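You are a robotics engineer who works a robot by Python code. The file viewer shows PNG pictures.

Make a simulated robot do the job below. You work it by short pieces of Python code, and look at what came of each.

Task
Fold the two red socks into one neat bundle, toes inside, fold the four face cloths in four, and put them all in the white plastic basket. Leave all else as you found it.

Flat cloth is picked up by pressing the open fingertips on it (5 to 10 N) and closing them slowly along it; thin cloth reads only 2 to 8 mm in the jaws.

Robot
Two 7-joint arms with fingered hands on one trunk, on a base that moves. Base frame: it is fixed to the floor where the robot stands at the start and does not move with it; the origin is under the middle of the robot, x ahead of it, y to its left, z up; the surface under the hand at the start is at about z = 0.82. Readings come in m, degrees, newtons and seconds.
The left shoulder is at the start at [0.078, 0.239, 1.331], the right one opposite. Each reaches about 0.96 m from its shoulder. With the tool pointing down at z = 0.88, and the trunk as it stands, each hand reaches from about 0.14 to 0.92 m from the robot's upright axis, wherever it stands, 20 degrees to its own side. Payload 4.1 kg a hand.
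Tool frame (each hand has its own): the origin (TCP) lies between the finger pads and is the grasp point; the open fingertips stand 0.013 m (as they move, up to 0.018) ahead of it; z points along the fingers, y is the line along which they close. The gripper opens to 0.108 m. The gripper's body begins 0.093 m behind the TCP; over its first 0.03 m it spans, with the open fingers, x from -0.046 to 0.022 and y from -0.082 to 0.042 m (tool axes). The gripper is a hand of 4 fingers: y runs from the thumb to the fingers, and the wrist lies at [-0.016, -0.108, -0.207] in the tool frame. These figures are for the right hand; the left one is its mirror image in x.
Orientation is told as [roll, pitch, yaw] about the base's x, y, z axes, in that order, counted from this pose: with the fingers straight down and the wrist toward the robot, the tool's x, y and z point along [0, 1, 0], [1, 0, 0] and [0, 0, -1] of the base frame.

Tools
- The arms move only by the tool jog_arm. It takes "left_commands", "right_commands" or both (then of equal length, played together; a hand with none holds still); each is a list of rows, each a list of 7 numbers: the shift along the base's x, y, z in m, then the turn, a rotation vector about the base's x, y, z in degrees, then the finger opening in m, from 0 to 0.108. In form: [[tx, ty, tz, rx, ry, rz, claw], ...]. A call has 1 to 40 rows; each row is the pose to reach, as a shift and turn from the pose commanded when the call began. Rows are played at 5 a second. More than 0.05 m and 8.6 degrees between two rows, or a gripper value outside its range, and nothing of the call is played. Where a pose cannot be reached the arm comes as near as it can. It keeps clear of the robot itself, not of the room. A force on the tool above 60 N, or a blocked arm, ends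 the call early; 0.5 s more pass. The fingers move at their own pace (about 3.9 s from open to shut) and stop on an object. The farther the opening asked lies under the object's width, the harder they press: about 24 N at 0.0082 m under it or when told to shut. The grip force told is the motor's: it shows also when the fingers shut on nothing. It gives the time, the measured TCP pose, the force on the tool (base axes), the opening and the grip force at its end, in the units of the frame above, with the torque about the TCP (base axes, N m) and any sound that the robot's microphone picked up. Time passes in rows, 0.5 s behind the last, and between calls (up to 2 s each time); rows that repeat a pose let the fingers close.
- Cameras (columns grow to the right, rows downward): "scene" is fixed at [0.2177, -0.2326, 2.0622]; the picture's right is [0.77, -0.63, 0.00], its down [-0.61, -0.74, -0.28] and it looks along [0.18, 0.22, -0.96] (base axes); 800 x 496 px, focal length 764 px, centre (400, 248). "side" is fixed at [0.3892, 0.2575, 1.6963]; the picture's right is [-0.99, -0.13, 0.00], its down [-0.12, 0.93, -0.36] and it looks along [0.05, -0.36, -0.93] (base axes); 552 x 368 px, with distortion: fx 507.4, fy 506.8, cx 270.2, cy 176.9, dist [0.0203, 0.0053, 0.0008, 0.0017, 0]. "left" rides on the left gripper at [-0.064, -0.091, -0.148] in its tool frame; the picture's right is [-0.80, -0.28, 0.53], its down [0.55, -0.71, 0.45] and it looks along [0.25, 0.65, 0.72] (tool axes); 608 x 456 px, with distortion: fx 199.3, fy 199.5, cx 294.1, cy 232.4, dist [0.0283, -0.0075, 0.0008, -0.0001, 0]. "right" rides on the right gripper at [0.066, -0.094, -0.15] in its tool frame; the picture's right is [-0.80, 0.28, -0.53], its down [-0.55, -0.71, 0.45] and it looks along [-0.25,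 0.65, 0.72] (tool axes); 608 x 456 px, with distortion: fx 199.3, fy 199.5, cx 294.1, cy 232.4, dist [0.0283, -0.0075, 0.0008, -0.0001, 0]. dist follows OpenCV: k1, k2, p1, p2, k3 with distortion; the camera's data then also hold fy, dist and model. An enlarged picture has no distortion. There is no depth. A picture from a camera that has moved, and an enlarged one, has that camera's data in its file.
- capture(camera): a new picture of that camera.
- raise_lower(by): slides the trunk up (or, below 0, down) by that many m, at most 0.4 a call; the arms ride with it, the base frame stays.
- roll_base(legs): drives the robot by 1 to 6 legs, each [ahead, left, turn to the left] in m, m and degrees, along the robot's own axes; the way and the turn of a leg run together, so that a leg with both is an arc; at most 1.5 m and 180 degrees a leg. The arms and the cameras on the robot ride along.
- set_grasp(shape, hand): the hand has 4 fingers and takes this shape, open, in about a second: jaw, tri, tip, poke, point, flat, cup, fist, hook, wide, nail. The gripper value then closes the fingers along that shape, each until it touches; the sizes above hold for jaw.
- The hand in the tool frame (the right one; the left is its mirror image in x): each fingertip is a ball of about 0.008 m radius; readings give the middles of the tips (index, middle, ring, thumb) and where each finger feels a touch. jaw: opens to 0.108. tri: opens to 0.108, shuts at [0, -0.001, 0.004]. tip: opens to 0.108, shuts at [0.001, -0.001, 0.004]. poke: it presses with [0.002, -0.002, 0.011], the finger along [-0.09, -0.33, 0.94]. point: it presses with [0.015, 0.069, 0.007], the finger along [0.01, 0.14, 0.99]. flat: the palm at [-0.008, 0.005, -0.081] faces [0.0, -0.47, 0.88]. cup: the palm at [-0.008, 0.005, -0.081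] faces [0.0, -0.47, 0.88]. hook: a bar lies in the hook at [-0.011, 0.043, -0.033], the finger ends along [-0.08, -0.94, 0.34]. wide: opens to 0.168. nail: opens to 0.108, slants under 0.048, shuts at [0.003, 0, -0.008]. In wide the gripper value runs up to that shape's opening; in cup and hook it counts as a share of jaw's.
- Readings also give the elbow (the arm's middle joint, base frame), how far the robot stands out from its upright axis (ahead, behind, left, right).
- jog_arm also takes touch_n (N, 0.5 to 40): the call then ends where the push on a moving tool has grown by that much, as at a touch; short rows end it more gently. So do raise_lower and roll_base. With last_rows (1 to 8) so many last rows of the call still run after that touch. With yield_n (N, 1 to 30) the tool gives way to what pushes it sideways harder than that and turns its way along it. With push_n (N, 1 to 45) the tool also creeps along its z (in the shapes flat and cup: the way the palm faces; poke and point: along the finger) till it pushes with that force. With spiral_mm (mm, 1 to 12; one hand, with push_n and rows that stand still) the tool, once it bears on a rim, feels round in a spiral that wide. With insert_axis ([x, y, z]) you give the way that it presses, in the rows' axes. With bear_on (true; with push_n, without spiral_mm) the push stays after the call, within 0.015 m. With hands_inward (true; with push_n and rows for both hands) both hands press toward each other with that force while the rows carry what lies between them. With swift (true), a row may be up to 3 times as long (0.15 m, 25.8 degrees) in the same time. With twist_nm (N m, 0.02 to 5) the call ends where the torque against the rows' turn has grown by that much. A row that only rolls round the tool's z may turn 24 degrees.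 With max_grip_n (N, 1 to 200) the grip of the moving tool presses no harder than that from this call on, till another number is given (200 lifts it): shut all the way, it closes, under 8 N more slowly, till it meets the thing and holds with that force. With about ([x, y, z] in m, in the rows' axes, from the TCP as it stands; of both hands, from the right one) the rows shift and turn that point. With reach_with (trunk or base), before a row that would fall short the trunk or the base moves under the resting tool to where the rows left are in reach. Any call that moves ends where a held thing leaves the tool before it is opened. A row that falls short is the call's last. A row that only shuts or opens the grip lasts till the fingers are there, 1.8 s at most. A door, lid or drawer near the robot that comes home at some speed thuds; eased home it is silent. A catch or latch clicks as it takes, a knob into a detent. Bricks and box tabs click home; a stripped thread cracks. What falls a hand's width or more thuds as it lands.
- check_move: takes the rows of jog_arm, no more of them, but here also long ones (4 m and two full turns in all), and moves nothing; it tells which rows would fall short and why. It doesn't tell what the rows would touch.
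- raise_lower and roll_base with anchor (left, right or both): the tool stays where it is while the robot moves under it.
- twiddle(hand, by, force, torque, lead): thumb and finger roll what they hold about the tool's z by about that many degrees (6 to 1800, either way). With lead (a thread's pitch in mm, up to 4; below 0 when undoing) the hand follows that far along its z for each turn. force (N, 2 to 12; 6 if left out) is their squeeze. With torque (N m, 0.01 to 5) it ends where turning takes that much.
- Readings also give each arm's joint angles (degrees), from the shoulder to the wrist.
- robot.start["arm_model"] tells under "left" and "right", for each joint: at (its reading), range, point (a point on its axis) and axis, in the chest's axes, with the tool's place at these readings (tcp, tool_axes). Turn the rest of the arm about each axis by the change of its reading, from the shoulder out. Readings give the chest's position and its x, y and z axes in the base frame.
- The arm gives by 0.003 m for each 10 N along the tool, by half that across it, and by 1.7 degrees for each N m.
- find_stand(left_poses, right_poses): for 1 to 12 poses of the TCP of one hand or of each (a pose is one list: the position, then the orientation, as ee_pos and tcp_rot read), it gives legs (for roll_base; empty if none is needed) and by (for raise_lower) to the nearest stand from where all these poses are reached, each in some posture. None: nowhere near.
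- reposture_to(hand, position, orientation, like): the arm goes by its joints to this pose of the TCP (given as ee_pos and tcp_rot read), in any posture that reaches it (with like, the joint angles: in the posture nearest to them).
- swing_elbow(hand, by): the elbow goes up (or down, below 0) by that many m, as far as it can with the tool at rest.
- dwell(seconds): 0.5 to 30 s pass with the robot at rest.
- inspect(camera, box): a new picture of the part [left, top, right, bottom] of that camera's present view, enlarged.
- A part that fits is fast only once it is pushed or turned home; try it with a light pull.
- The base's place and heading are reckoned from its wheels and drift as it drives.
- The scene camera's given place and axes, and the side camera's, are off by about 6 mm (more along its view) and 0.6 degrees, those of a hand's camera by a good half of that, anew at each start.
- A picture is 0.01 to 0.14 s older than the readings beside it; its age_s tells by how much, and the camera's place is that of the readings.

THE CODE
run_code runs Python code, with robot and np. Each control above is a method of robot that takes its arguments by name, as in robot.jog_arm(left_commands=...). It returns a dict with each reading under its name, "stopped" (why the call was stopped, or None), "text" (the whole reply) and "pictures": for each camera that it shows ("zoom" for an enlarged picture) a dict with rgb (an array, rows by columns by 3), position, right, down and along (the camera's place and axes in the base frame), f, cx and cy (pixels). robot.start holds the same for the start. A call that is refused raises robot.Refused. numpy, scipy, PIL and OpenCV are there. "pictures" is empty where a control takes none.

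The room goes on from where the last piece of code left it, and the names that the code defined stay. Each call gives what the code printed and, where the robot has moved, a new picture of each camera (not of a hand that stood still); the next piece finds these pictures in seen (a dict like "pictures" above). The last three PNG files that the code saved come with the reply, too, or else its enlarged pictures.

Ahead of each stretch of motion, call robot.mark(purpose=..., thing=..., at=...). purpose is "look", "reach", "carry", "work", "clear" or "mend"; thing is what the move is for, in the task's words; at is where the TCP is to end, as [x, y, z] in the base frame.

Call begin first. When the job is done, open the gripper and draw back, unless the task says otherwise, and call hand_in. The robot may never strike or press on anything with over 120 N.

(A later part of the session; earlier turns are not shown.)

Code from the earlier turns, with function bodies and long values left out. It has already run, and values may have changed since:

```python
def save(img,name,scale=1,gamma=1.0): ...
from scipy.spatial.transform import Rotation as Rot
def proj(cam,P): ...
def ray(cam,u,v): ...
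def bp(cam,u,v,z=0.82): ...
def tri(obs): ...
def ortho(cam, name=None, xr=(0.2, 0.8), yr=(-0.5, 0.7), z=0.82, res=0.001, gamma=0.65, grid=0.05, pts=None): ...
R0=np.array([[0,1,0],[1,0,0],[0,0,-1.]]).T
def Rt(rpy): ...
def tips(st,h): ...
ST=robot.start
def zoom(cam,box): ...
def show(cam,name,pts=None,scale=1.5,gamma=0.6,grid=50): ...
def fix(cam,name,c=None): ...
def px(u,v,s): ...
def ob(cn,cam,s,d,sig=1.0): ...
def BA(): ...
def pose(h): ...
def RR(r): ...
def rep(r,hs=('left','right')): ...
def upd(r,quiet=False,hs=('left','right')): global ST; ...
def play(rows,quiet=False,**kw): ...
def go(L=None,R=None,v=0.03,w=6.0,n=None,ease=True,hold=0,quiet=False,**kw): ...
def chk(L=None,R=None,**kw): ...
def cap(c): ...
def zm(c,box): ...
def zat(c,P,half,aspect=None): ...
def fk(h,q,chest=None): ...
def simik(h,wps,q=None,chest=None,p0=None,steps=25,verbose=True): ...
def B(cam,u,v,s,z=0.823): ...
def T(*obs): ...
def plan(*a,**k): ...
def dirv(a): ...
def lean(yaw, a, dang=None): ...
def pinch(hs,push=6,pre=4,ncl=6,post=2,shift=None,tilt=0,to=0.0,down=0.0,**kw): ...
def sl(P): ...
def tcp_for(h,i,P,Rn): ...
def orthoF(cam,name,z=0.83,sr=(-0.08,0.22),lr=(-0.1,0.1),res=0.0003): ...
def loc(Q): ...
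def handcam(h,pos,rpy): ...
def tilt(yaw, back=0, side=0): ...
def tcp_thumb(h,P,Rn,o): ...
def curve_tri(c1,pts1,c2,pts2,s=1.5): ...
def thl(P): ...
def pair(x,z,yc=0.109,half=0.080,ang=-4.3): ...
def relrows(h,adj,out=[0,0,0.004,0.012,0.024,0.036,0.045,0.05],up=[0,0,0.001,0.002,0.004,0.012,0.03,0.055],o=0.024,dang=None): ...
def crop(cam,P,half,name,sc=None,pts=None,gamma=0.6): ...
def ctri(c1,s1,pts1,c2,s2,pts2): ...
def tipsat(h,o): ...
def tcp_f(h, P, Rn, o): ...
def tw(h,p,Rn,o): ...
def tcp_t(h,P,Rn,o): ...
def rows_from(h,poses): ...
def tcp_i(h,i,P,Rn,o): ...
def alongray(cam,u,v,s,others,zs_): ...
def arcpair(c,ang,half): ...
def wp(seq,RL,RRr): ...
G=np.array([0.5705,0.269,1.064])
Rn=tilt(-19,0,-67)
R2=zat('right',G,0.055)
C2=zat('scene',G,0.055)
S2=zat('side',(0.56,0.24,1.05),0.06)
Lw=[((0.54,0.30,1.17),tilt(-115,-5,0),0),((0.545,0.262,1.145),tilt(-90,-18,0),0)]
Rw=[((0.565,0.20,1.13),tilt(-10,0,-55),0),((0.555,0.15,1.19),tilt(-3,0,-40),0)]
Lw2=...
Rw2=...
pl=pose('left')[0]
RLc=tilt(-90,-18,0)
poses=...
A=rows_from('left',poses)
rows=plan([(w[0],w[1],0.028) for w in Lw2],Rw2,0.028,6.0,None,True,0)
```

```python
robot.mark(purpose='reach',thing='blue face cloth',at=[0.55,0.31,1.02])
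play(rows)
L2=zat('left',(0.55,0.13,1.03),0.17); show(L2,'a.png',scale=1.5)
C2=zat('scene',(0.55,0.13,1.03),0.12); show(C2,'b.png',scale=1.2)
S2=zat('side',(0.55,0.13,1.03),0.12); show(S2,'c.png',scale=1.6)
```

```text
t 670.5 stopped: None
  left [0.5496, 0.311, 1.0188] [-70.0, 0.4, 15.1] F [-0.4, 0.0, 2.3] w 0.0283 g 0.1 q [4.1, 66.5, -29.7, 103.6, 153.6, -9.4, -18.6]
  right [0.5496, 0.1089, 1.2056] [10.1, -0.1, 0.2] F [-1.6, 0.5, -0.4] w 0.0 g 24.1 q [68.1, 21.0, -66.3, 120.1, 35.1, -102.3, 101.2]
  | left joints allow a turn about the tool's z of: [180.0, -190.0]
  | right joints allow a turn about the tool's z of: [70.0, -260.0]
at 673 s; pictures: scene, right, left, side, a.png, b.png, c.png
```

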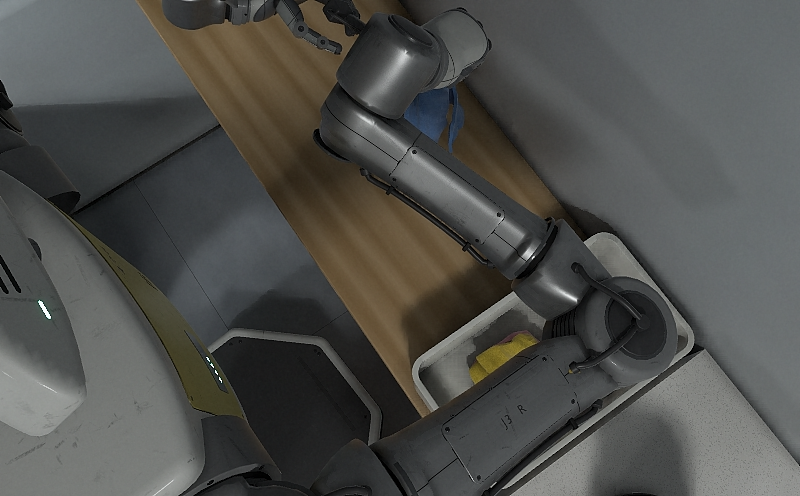

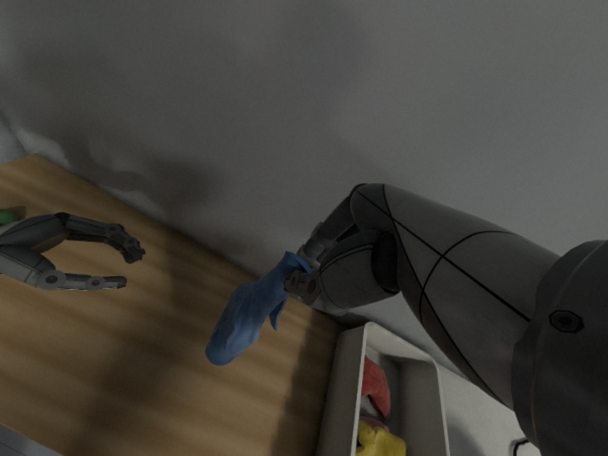

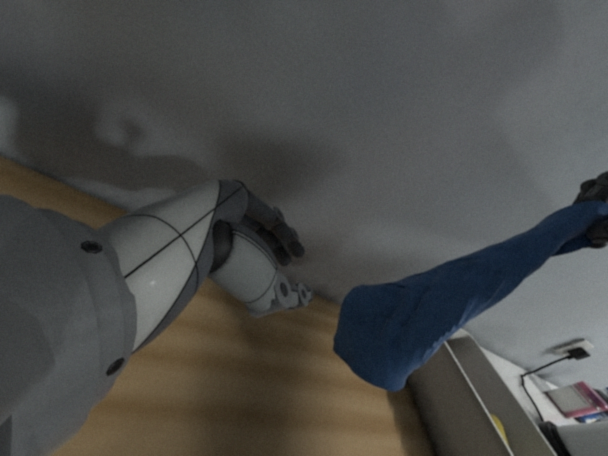

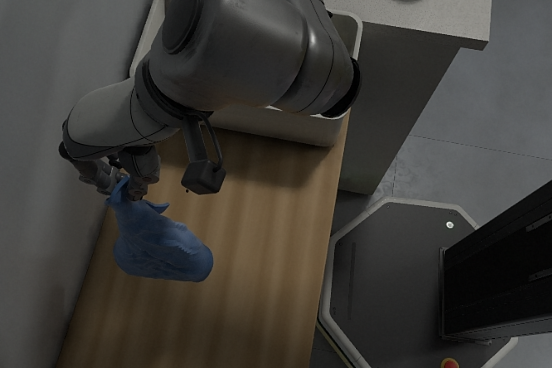

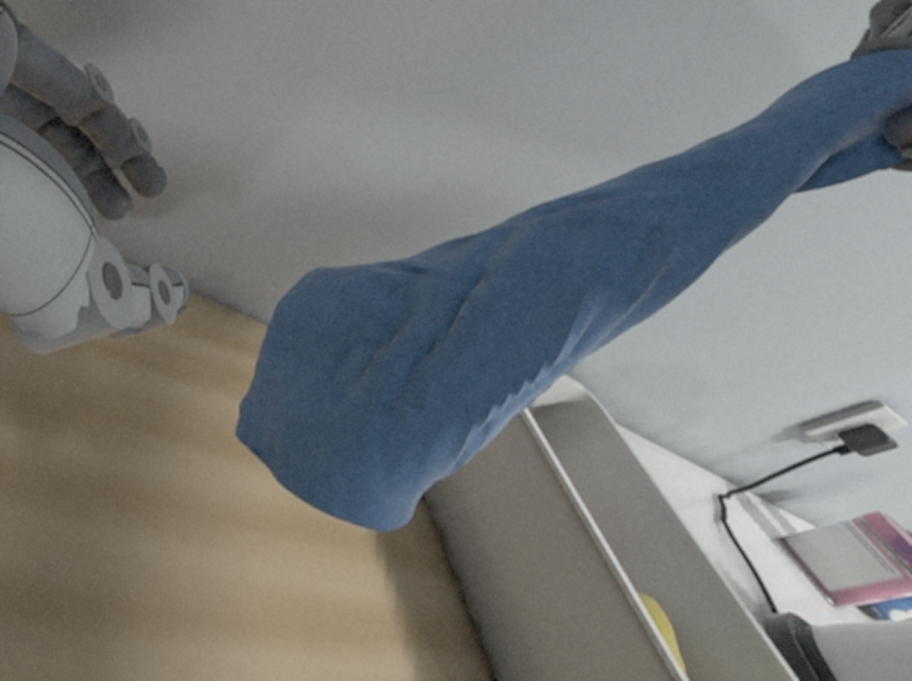

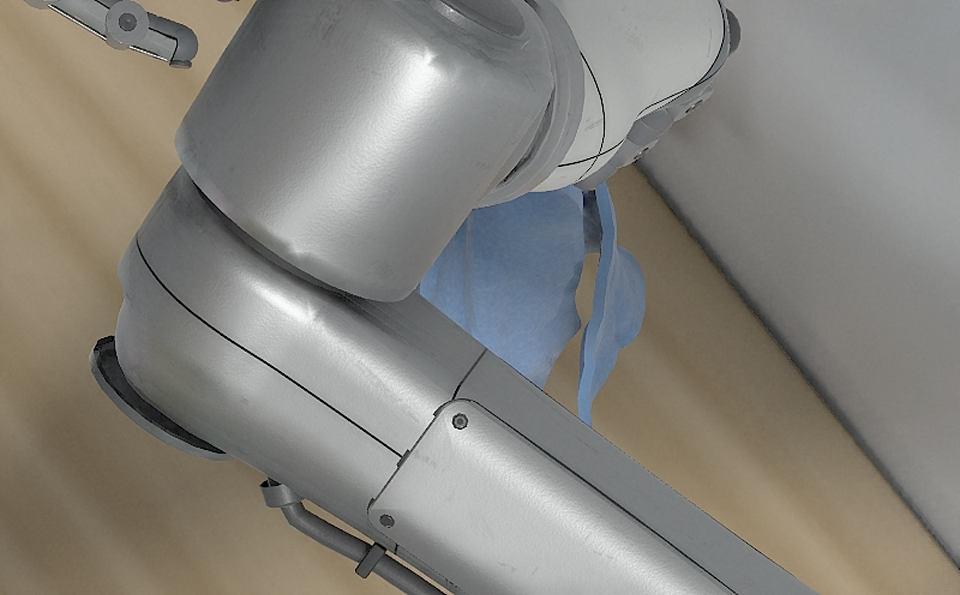

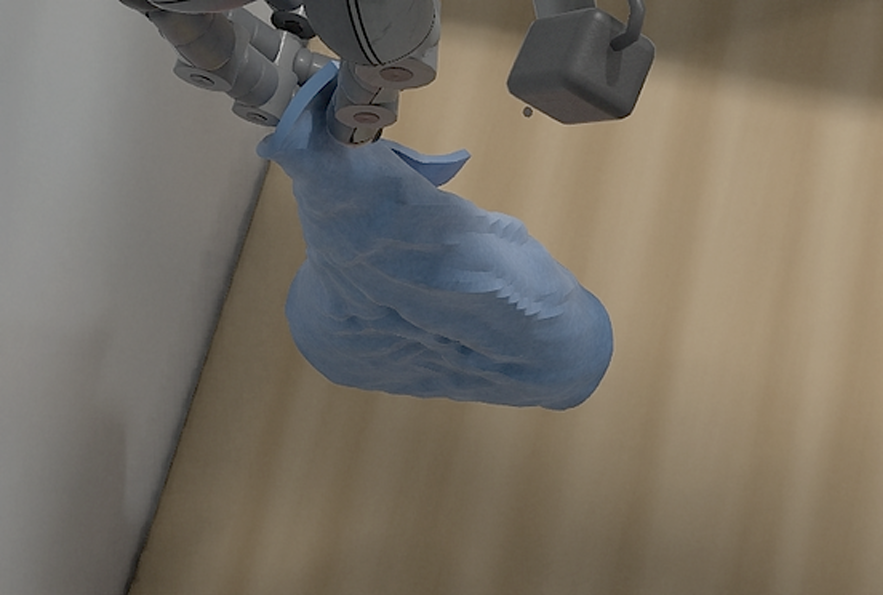

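```python
R2=zat('right',(0.54,0.09,1.03),0.1); show(R2,'a.png',scale=1.5)
C2=zat('scene',(0.54,0.07,1.0),0.07); show(C2,'b.png',scale=1.2)
S2=zat('side',(0.54,0.10,1.03),0.085); show(S2,'c.png',scale=1.6)
```

```text
at 673 s; pictures: a.png, b.png, c.png
```

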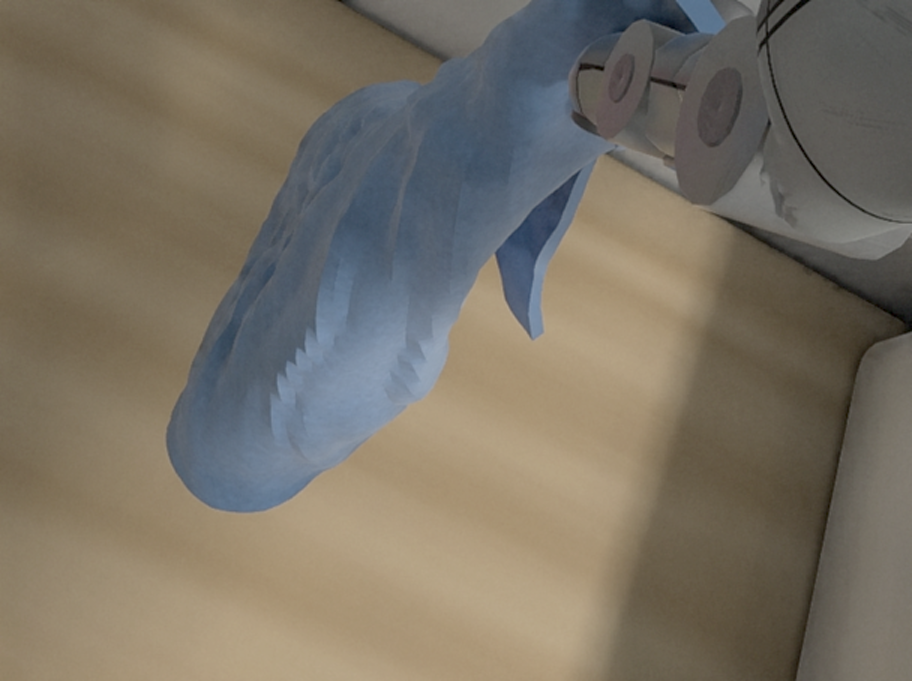

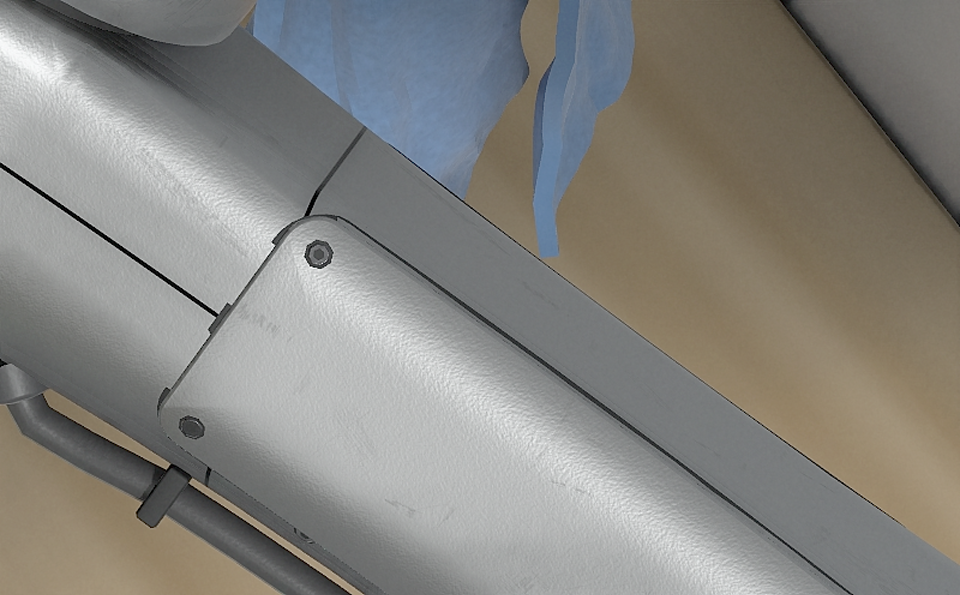

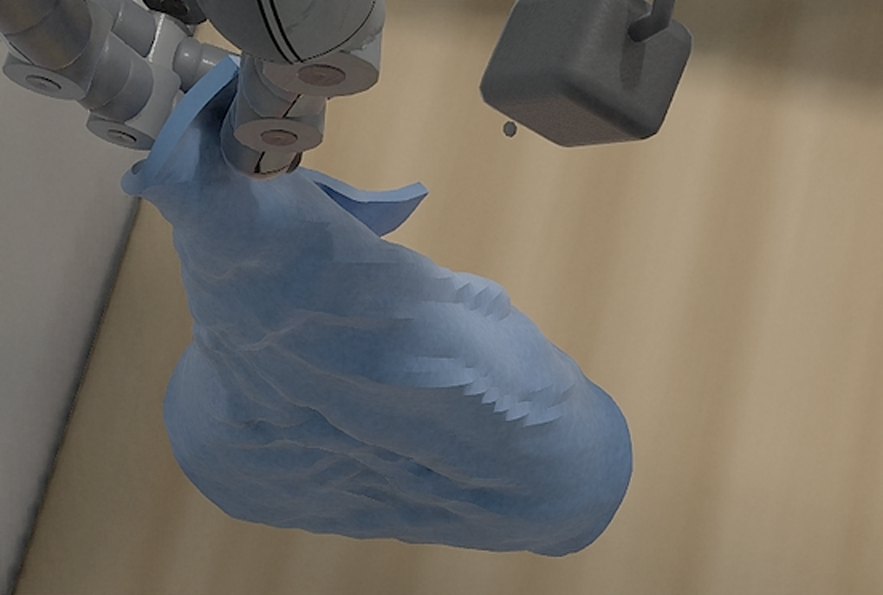

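```python
K,e=T((R2,537,336,1.5),(C2,547,255,1.2),(S2,424,187,1.6)); print(K,e)
print('outer'); E1=ctri(S2,1.6,[(400,195),(375,198),(350,192),(325,180)],C2,1.2,[(547,255),(545,150),(552,80),(565,50),(570,0)])
print('outer2'); E1=ctri(S2,1.6,[(400,195),(375,198),(350,192),(325,180)],R2,1.5,[(537,336),(536,290),(542,260),(565,220),(585,170)])
print('lower'); E2=ctri(S2,1.6,[(410,210),(395,225),(380,235)],R2,1.5,[(530,335),(505,295),(497,255)])
print('lower2'); E2=ctri(C2,1.2,[(557,215),(580,160),(597,115),(628,90),(634,40)],R2,1.5,[(530,335),(505,295),(497,255),(490,200)])
for yw,sd in ((45,70),(55,70),(65,70),(75,70),(60,55)):
    print(yw,sd); simik('left',[((0.46,0.24,1.0),tilt(yw,0,sd))])
simik('right',[((0.55,0.16,1.205),tilt(-70,0,-10))]);simik('right',[((0.55,0.16,1.205),tilt(-90,0,-10))])
simik('right',[((0.52,0.11,1.205),tilt(75,0,-5)),((0.48,0.11,1.205),tilt(150,0,0)),((0.47,0.11,1.205),tilt(200,0,0))])
```

```text
[0.5545 0.0638 1.0176] 1.9
outer
(400, 195) [0.558 0.07  1.03 ] 0.1
(375, 198) [0.561 0.076 1.044] 0.2
(350, 192) [0.564 0.08  1.06 ] 0.0
(325, 180) [0.568 0.082 1.075] 0.0
outer2
(400, 195) [0.567 0.06  0.993] 0.0
(375, 198) [0.566 0.072 1.028] 0.0
(350, 192) [0.564 0.08  1.061] 0.0
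(325, 180) [0.566 0.083 1.079] 0.0
lower
(410, 210) [0.588 0.038 0.897] 0.4
(395, 225) [0.615 0.019 0.804] 0.3
(380, 235) [0.568 0.076 1.003] 0.0
lower2
(557, 215) [0.567 0.075 1.001] 0.1
(580, 160) [0.582 0.083 0.998] 0.1
(597, 115) [0.592 0.089 0.998] 0.1
(628, 90) [0.599 0.09  0.997] 10.2
(634, 40) [0.597 0.093 1.016] 22.3
45 70
left [0.46 0.24 1.  ] err 0.000 q [-17.  48. -25. 129. 147.  35. -32.] elbow [-0.006  0.517  1.157] wrist [0.242 0.305 1.056]
55 70
left [0.46 0.24 1.  ] err 0.000 q [-19.  41. -26. 131. 142.  44. -33.] elbow [-0.023  0.479  1.127] wrist [0.234 0.266 1.056]
65 70
left [0.46 0.24 1.  ] err 0.000 q [-20.  33. -26. 132. 136.  53. -35.] elbow [-0.035  0.434  1.099] wrist [0.233 0.226 1.056]
75 70
left [0.46 0.24 1.  ] err 0.000 q [-20.  25. -28. 132. 128.  62. -36.] elbow [-0.04   0.386  1.075] wrist [0.239 0.187 1.056]
60 55
left [0.46 0.24 1.  ] err 0.000 q [ -4.  50. -38. 136. 155.  73. -39.] elbow [0.071 0.521 1.151] wrist [0.251 0.236 1.105]
right [0.55  0.16  1.205] err 0.006 q [  97.    3.  -82.   89.   80. -115.  172.] elbow [ 0.452 -0.097  1.448] wrist [0.464 0.244 1.406]
right [0.55  0.16  1.205] err 0.012 q [ 102.   -0.  -85.   78.   95. -115.  172.] elbow [ 0.438 -0.065  1.473] wrist [0.498 0.267 1.407]
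right [0.52  0.11  1.205] err 0.000 q [ 73.  33. -65. 116.  73. -61.  23.] elbow [ 0.454 -0.336  1.362] wrist [ 0.525 -0.003  1.41 ]
right [0.48  0.11  1.205] err 0.000 q [ 78.  22. -59.  96. 114. -86. -62.] elbow [ 0.471 -0.253  1.375] wrist [0.582 0.07  1.412]
right [0.47  0.11  1.205] err 0.000 q [  84.   10.  -61.   84.  118. -113. -101.] elbow [ 0.468 -0.166  1.389] wrist [0.566 0.162 1.412]
at 673 s; pictures: none, as the robot has not moved
```

```python
pr=pose('right')[0]; off=K-pr
for PR,yw in (((0.60,0.14,1.2),-60),((0.60,0.10,1.19),-62),((0.61,0.12,1.17),-65)):
    simik('right',[(PR,tilt(yw,0,-10))])
    K2=np.array(PR)+Rot.from_euler('z',yw,degrees=True).apply(off); print('corner',K2.round(3))
    ap=dirv(35+yw-8); yl=35+yw-8+90
    simik('left',[(K2-0.09*ap+[0,0,0.015],tilt(yl,0,70)),(K2+0.015*ap+[0,0,0.015],tilt(yl,0,70))])
```

```text
right [0.6  0.14 1.2 ] err 0.003 q [  90.    7.  -79.   89.   64. -115.  158.] elbow [ 0.463 -0.133  1.41 ] wrist [0.501 0.208 1.401]
corner [0.563 0.113 1.012]
left [0.488 0.162 1.027] err 0.000 q [ -8.  34. -36. 133. 141.  60. -39.] elbow [0.041 0.442 1.088] wrist [0.261 0.18  1.083]
left [0.576 0.105 1.027] err 0.000 q [  5.  25. -36. 121. 144.  62. -43.] elbow [0.131 0.385 1.063] wrist [0.349 0.123 1.083]
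right [0.6  0.1  1.19] err 0.003 q [  88.   12.  -80.   95.   65. -115.  162.] elbow [ 0.47 -0.17  1.41] wrist [0.503 0.171 1.391]
corner [0.563 0.075 1.002]
left [0.489 0.126 1.017] err 0.000 q [ -6.  31. -39. 130. 138.  59. -40.] elbow [0.05  0.419 1.075] wrist [0.263 0.152 1.073]
left [0.575 0.066 1.017] err 0.000 q [  6.  21. -39. 118. 141.  61. -44.] elbow [0.136 0.359 1.055] wrist [0.349 0.092 1.073]
right [0.61 0.12 1.17] err 0.003 q [  86.    7.  -80.   87.   63. -115.  161.] elbow [ 0.463 -0.142  1.389] wrist [0.517 0.196 1.371]
corner [0.571 0.097 0.982]
left [0.5   0.152 0.997] err 0.000 q [ -7.  35. -36. 127. 141.  52. -37.] elbow [0.051 0.444 1.089] wrist [0.276 0.19  1.053]
left [0.583 0.087 0.997] err 0.000 q [  6.  25. -38. 115. 144.  54. -41.] elbow [0.137 0.384 1.064] wrist [0.359 0.125 1.053]
at 673 s; pictures: none, as the robot has not moved
```

```python
Rw=[((0.575,0.125,1.203),tilt(-28,3,-11),0),((0.60,0.14,1.2),tilt(-58,6,-12),0)]
Lw=[((0.49,0.28,1.025),tilt(35,0,70),0.028),((0.475,0.185,1.03),tilt(55,0,70),0.028)]
chk(L=Lw,R=Rw,v=0.02,w=4.5)
robot.mark(purpose='reach',thing='blue face cloth',at=[0.576,0.105,1.027])
go(L=Lw,R=Rw,v=0.02,w=4.5)
robot.dwell(seconds=0.6)
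P=(0.57,0.12,1.03)
L2=zat('left',P,0.11); show(L2,'a.png',scale=1.5)
C2=zat('scene',P,0.08); show(C2,'b.png',scale=1.2)
S2=zat('side',P,0.085); show(S2,'c.png',scale=1.6)
```

```text
15 rows
every row is in reach
left fingertips at the last pose, as now bent (base frame): [[0.492, 0.199, 1.037], [0.488, 0.203, 1.02], [0.48, 0.209, 1.004], [0.464, 0.165, 1.028]]
right fingertips at the last pose, as now bent (base frame): [[0.608, 0.132, 1.194], [0.595, 0.13, 1.194], [0.579, 0.124, 1.194], [0.6, 0.145, 1.199]]
t 676.4 stopped: None
  left [0.4748, 0.1852, 1.0307] [-69.7, 0.0, 54.8] F [0.1, 0.9, 2.1] w 0.0283 g 0.2 q [-8.0, 42.3, -36.9, 135.9, 142.4, 60.1, -34.3]
  right [0.6008, 0.1404, 1.1997] [11.8, 5.6, -58.1] F [-1.8, 0.9, 0.6] w 0.0 g 23.4 q [96.3, 12.1, -84.9, 94.4, 72.7, -103.1, 162.8]
  | left joints allow a turn about the tool's z of: [360.0, -20.0]
  | right joints allow a turn about the tool's z of: [20.0, -270.0]
at 678 s; pictures: scene, right, left, side, a.png, b.png, c.png
```

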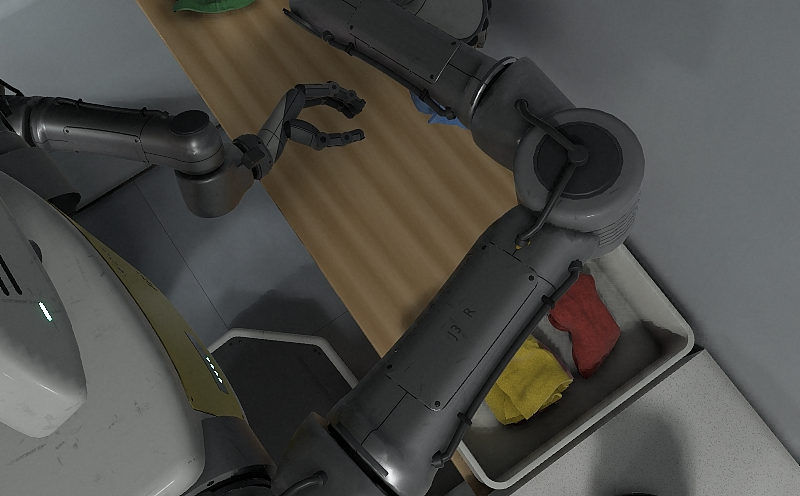

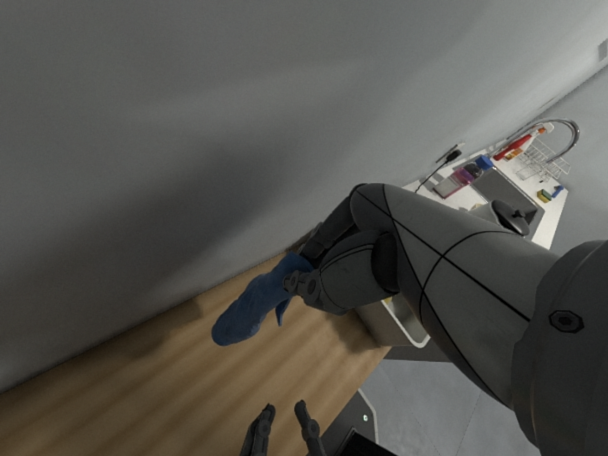

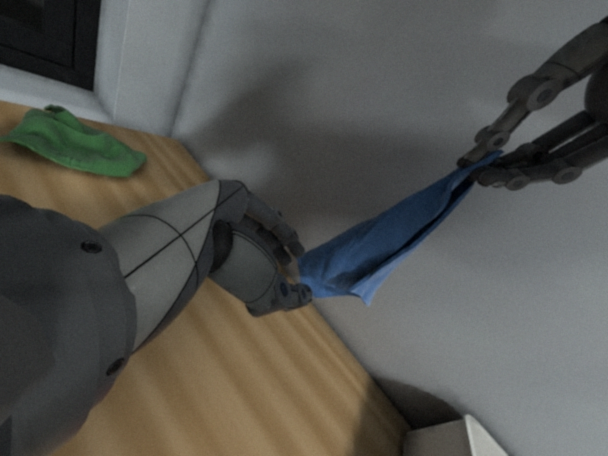

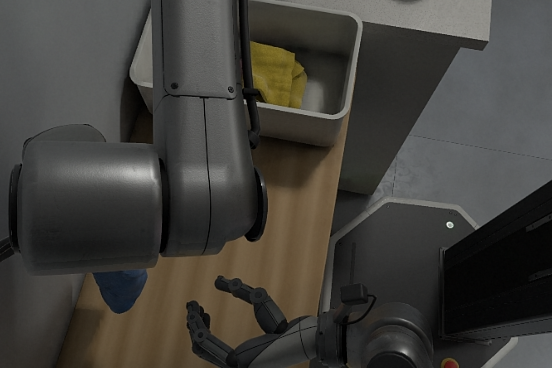

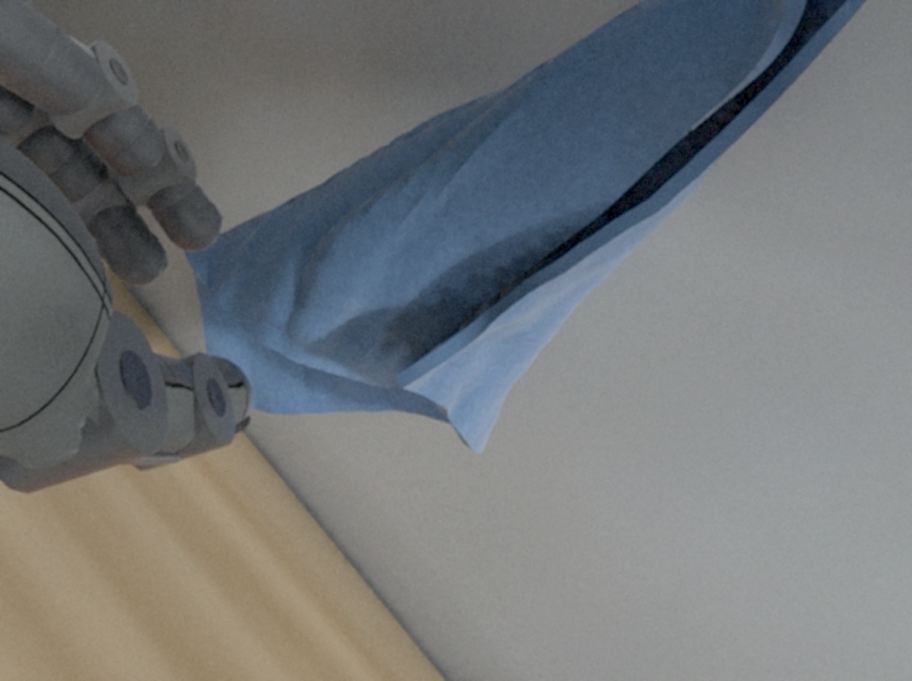

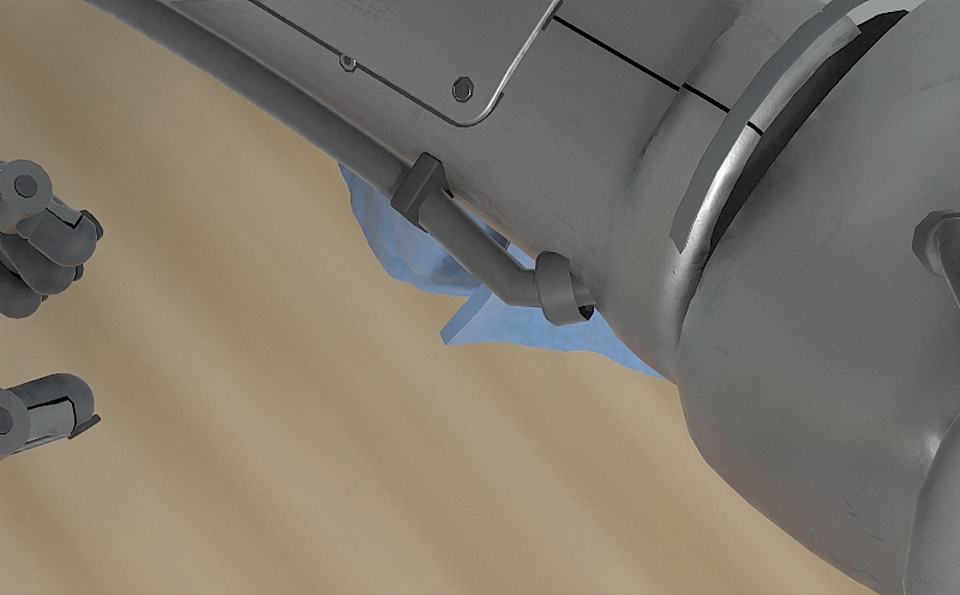

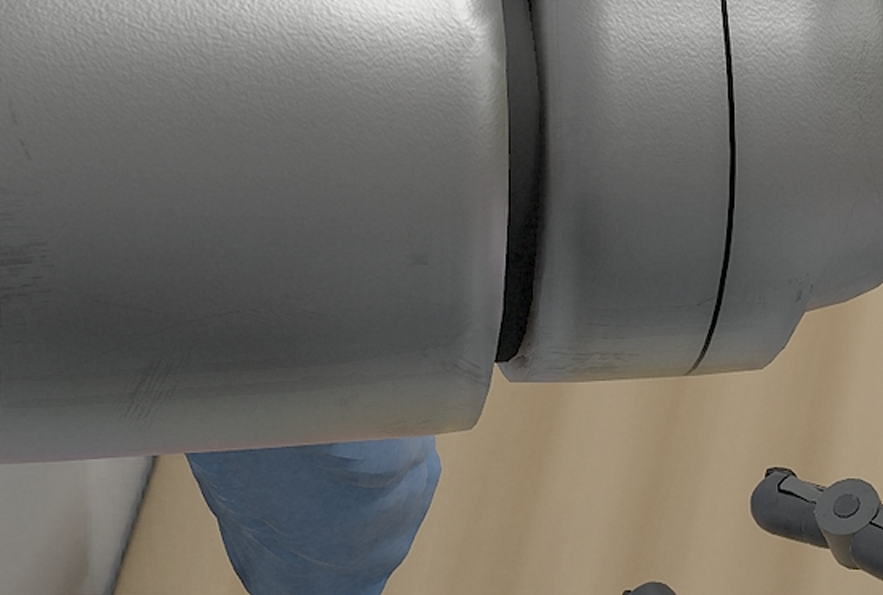

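```python
R2=zat('right',(0.575,0.125,1.03),0.07); show(R2,'a.png',scale=1.5)
K,e=T((L2,402,381,1.5),(C2,444,340,1.2)); print(K,e)
print('lower edge'); E2=ctri(C2,1.2,[(480,343),(540,350),(590,352),(650,375)],L2,1.5,[(405,388),(447,408),(452,422),(478,452)])
print('outer'); E1=ctri(C2,1.2,[(465,315),(485,292),(515,255)],L2,1.5,[(402,381),(500,305),(600,237),(700,165),(780,85)])
print('roll'); E3=ctri(C2,1.2,[(350,205),(388,272),(440,293)],L2,1.5,[(330,235),(303,270),(290,335),(330,360),(400,380)])
L3=zat('left',(0.575,0.115,1.02),0.05); show(L3,'b.png',scale=1.5,gamma=0.45)
print(proj(R2,K)*1.5)
```

```text
[0.5612 0.1238 1.0097] 1.5
lower edge
(480, 343) [0.569 0.118 1.006] 0.0
(540, 350) [0.582 0.107 1.002] 0.0
(590, 352) [0.594 0.1   0.997] 0.0
(650, 375) [0.606 0.086 0.988] 0.0
outer
(465, 315) [0.568 0.123 1.017] 0.2
(485, 292) [0.573 0.122 1.025] 0.3
(515, 255) [0.582 0.12  1.04 ] 0.0
roll
(350, 205) [0.567 0.171 1.01 ] 0.1
(388, 272) [0.57  0.158 0.985] 0.1
(440, 293) [0.577 0.144 0.985] 0.1
[472.7295 409.7314]
at 678 s; pictures: a.png, b.png
```

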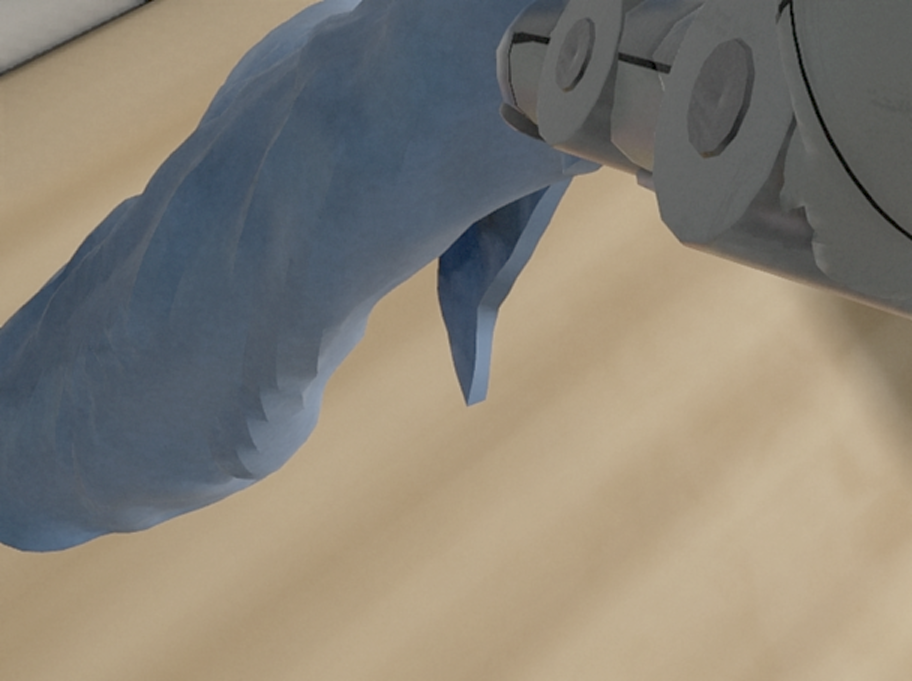

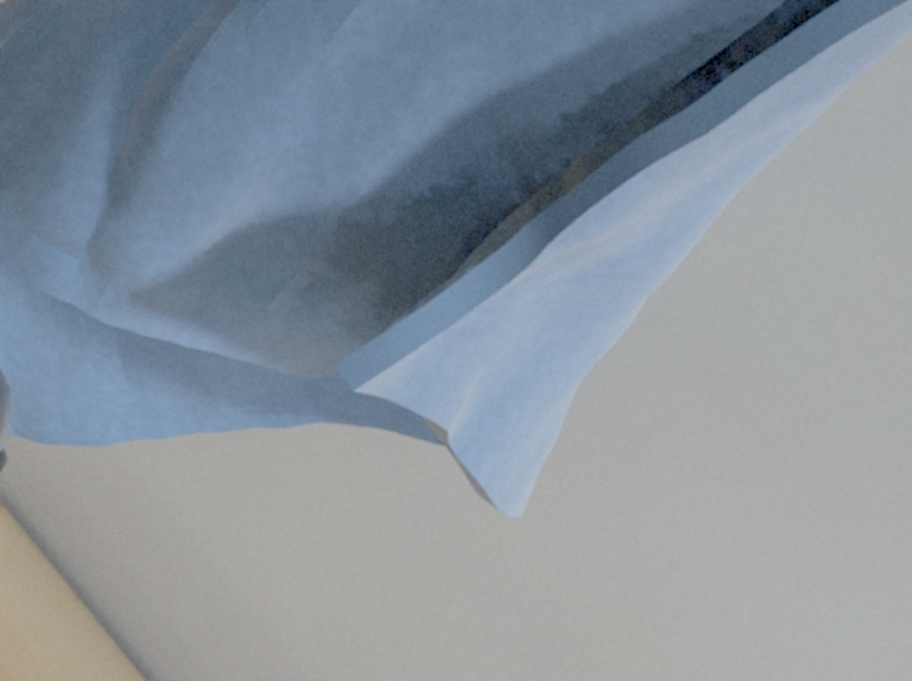

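```python
Rn=tilt(56,10,70); M=Rn.as_matrix()@R0; G=np.array([0.586,0.1105,1.020]); nrm=M[:,1]; ap=np.array([0.80,-0.60,0.0])
print(M.round(2))
G1=G-0.003*nrm
go(L=[(G1-0.07*ap+[0,0,0.003],Rn,0.022),(G1-0.018*ap,Rn,0.022)],v=0.014,w=4)
L2=zat('left',G,0.05); show(L2,'a.png',scale=1.5,gamma=0.5,pts=[G])
C2=zat('scene',G,0.05); show(C2,'b.png',scale=1.2,pts=[G])
R2=zat('right',G,0.06); show(R2,'c.png',scale=1.5,pts=[G])
```

```text
[[-0.37  0.55  0.75]
 [ 0.06  0.82 -0.57]
 [-0.93 -0.17 -0.34]]
t 680.6 stopped: None
  left [0.5705, 0.1184, 1.0204] [-70.1, 9.8, 55.9] F [-0.3, 1.2, 1.9] w 0.021 g 0.1 q [7.2, 31.7, -37.1, 122.6, 155.2, 63.2, -35.7]
  | left joints allow a turn about the tool's z of: [360.0, -10.0]
at 681 s; pictures: scene, left, side, a.png, b.png, c.png
```

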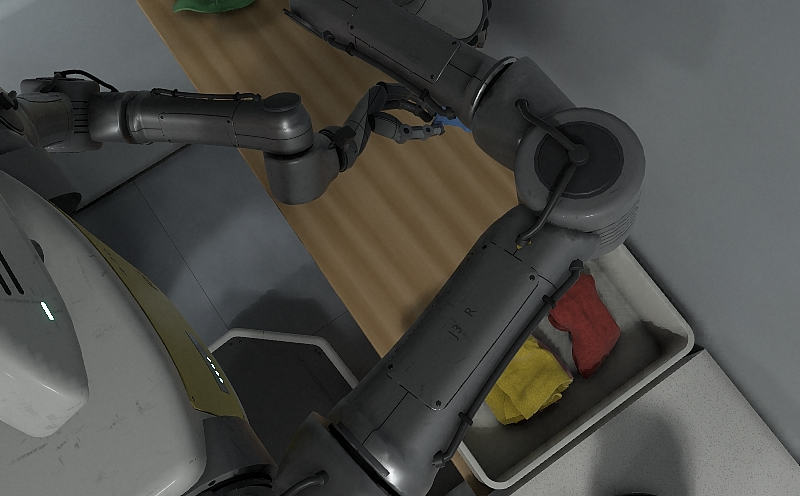

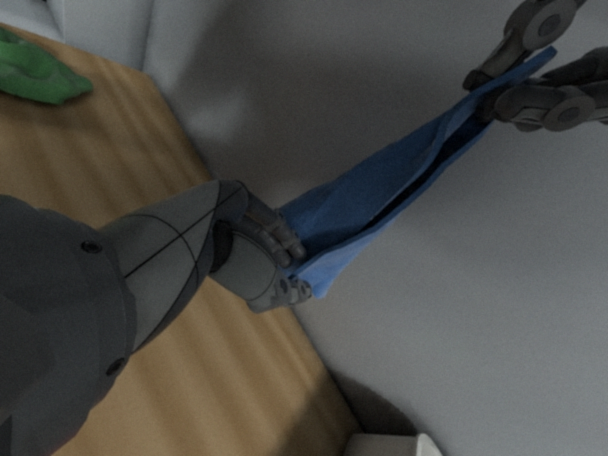

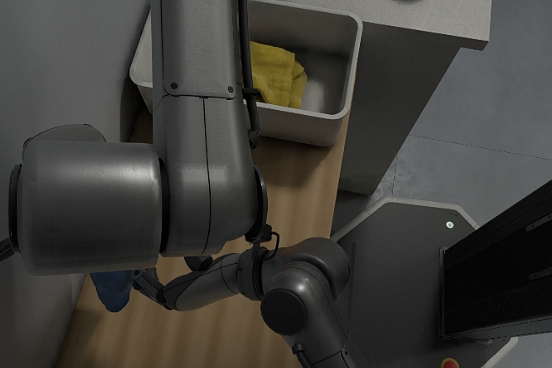

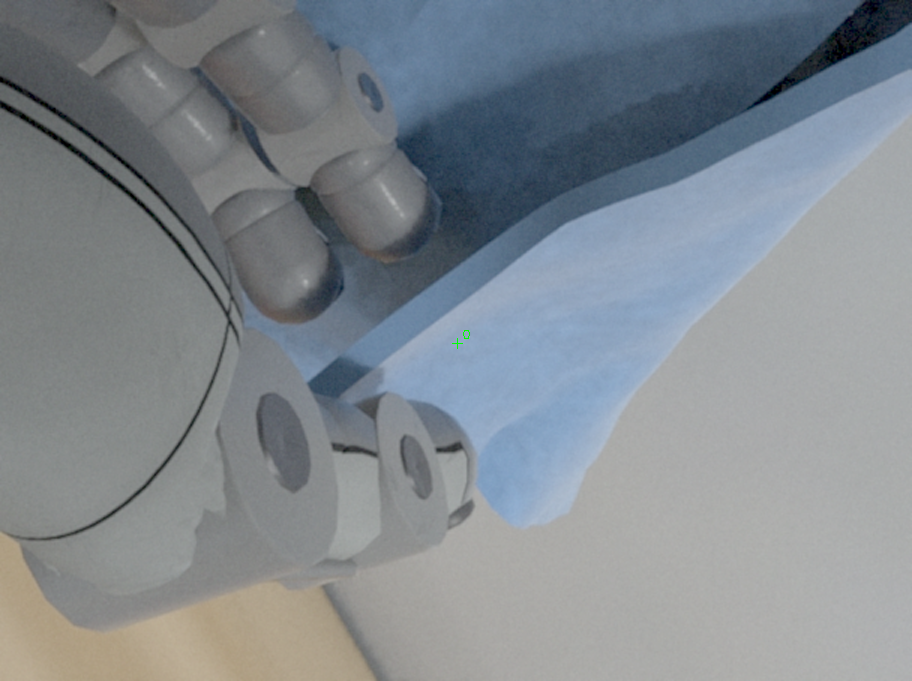

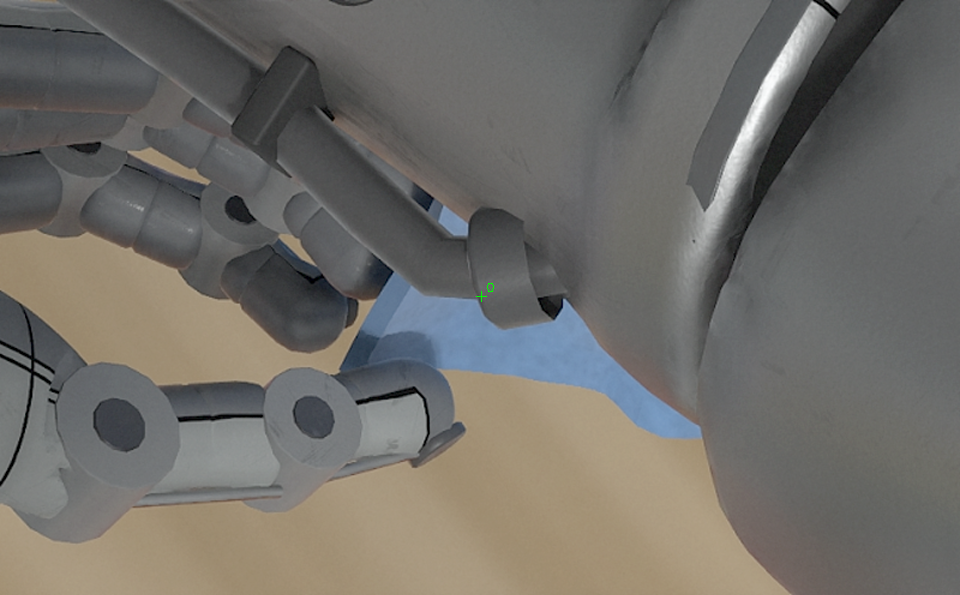

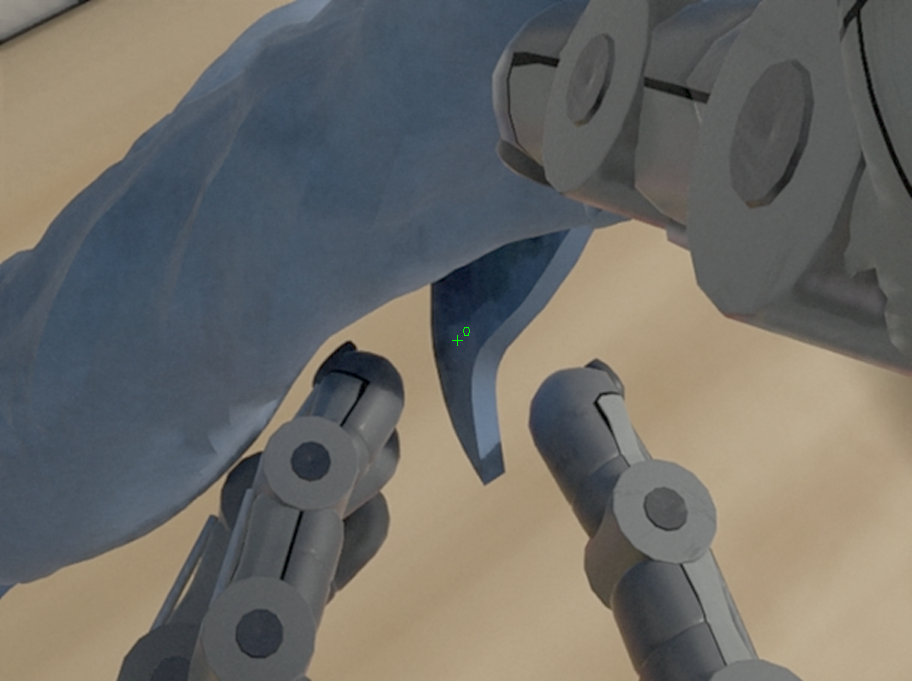

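```python
p0=pose('left')[0]; G2=G-0.002*nrm-0.001*ap+[0,0,0.001]
poses=[(p0+(G2-p0)*0.35,Rn,0.022),(p0+(G2-p0)*0.7,Rn,0.018),(G2,Rn,0.014),(G2,Rn,0.009),(G2,Rn,0.0045),(G2,Rn,0),(G2,Rn,0),(G2,Rn,0)]
play({'left':rows_from('left',poses)})
L2=zat('left',G,0.05); show(L2,'a.png',scale=1.5,gamma=0.5)
C2=zat('scene',G,0.05); show(C2,'b.png',scale=1.2)
R2=zat('right',G,0.06); show(R2,'c.png',scale=1.5)
```

```text
t 683.6 stopped: None
  left [0.5837, 0.1097, 1.0211] [-70.1, 9.8, 55.9] F [0.5, 1.2, 2.4] w 0.0032 g 23.9 q [9.1, 30.4, -37.2, 120.6, 155.5, 63.4, -36.1]
  | left_mean force: [0.46, 1.2, 2.36]
  | right_mean force: [-1.91, 0.85, 0.79]
  | left joints allow a turn about the tool's z of: [360.0, -10.0]
at 686 s; pictures: scene, left, side, a.png, b.png, c.png
```

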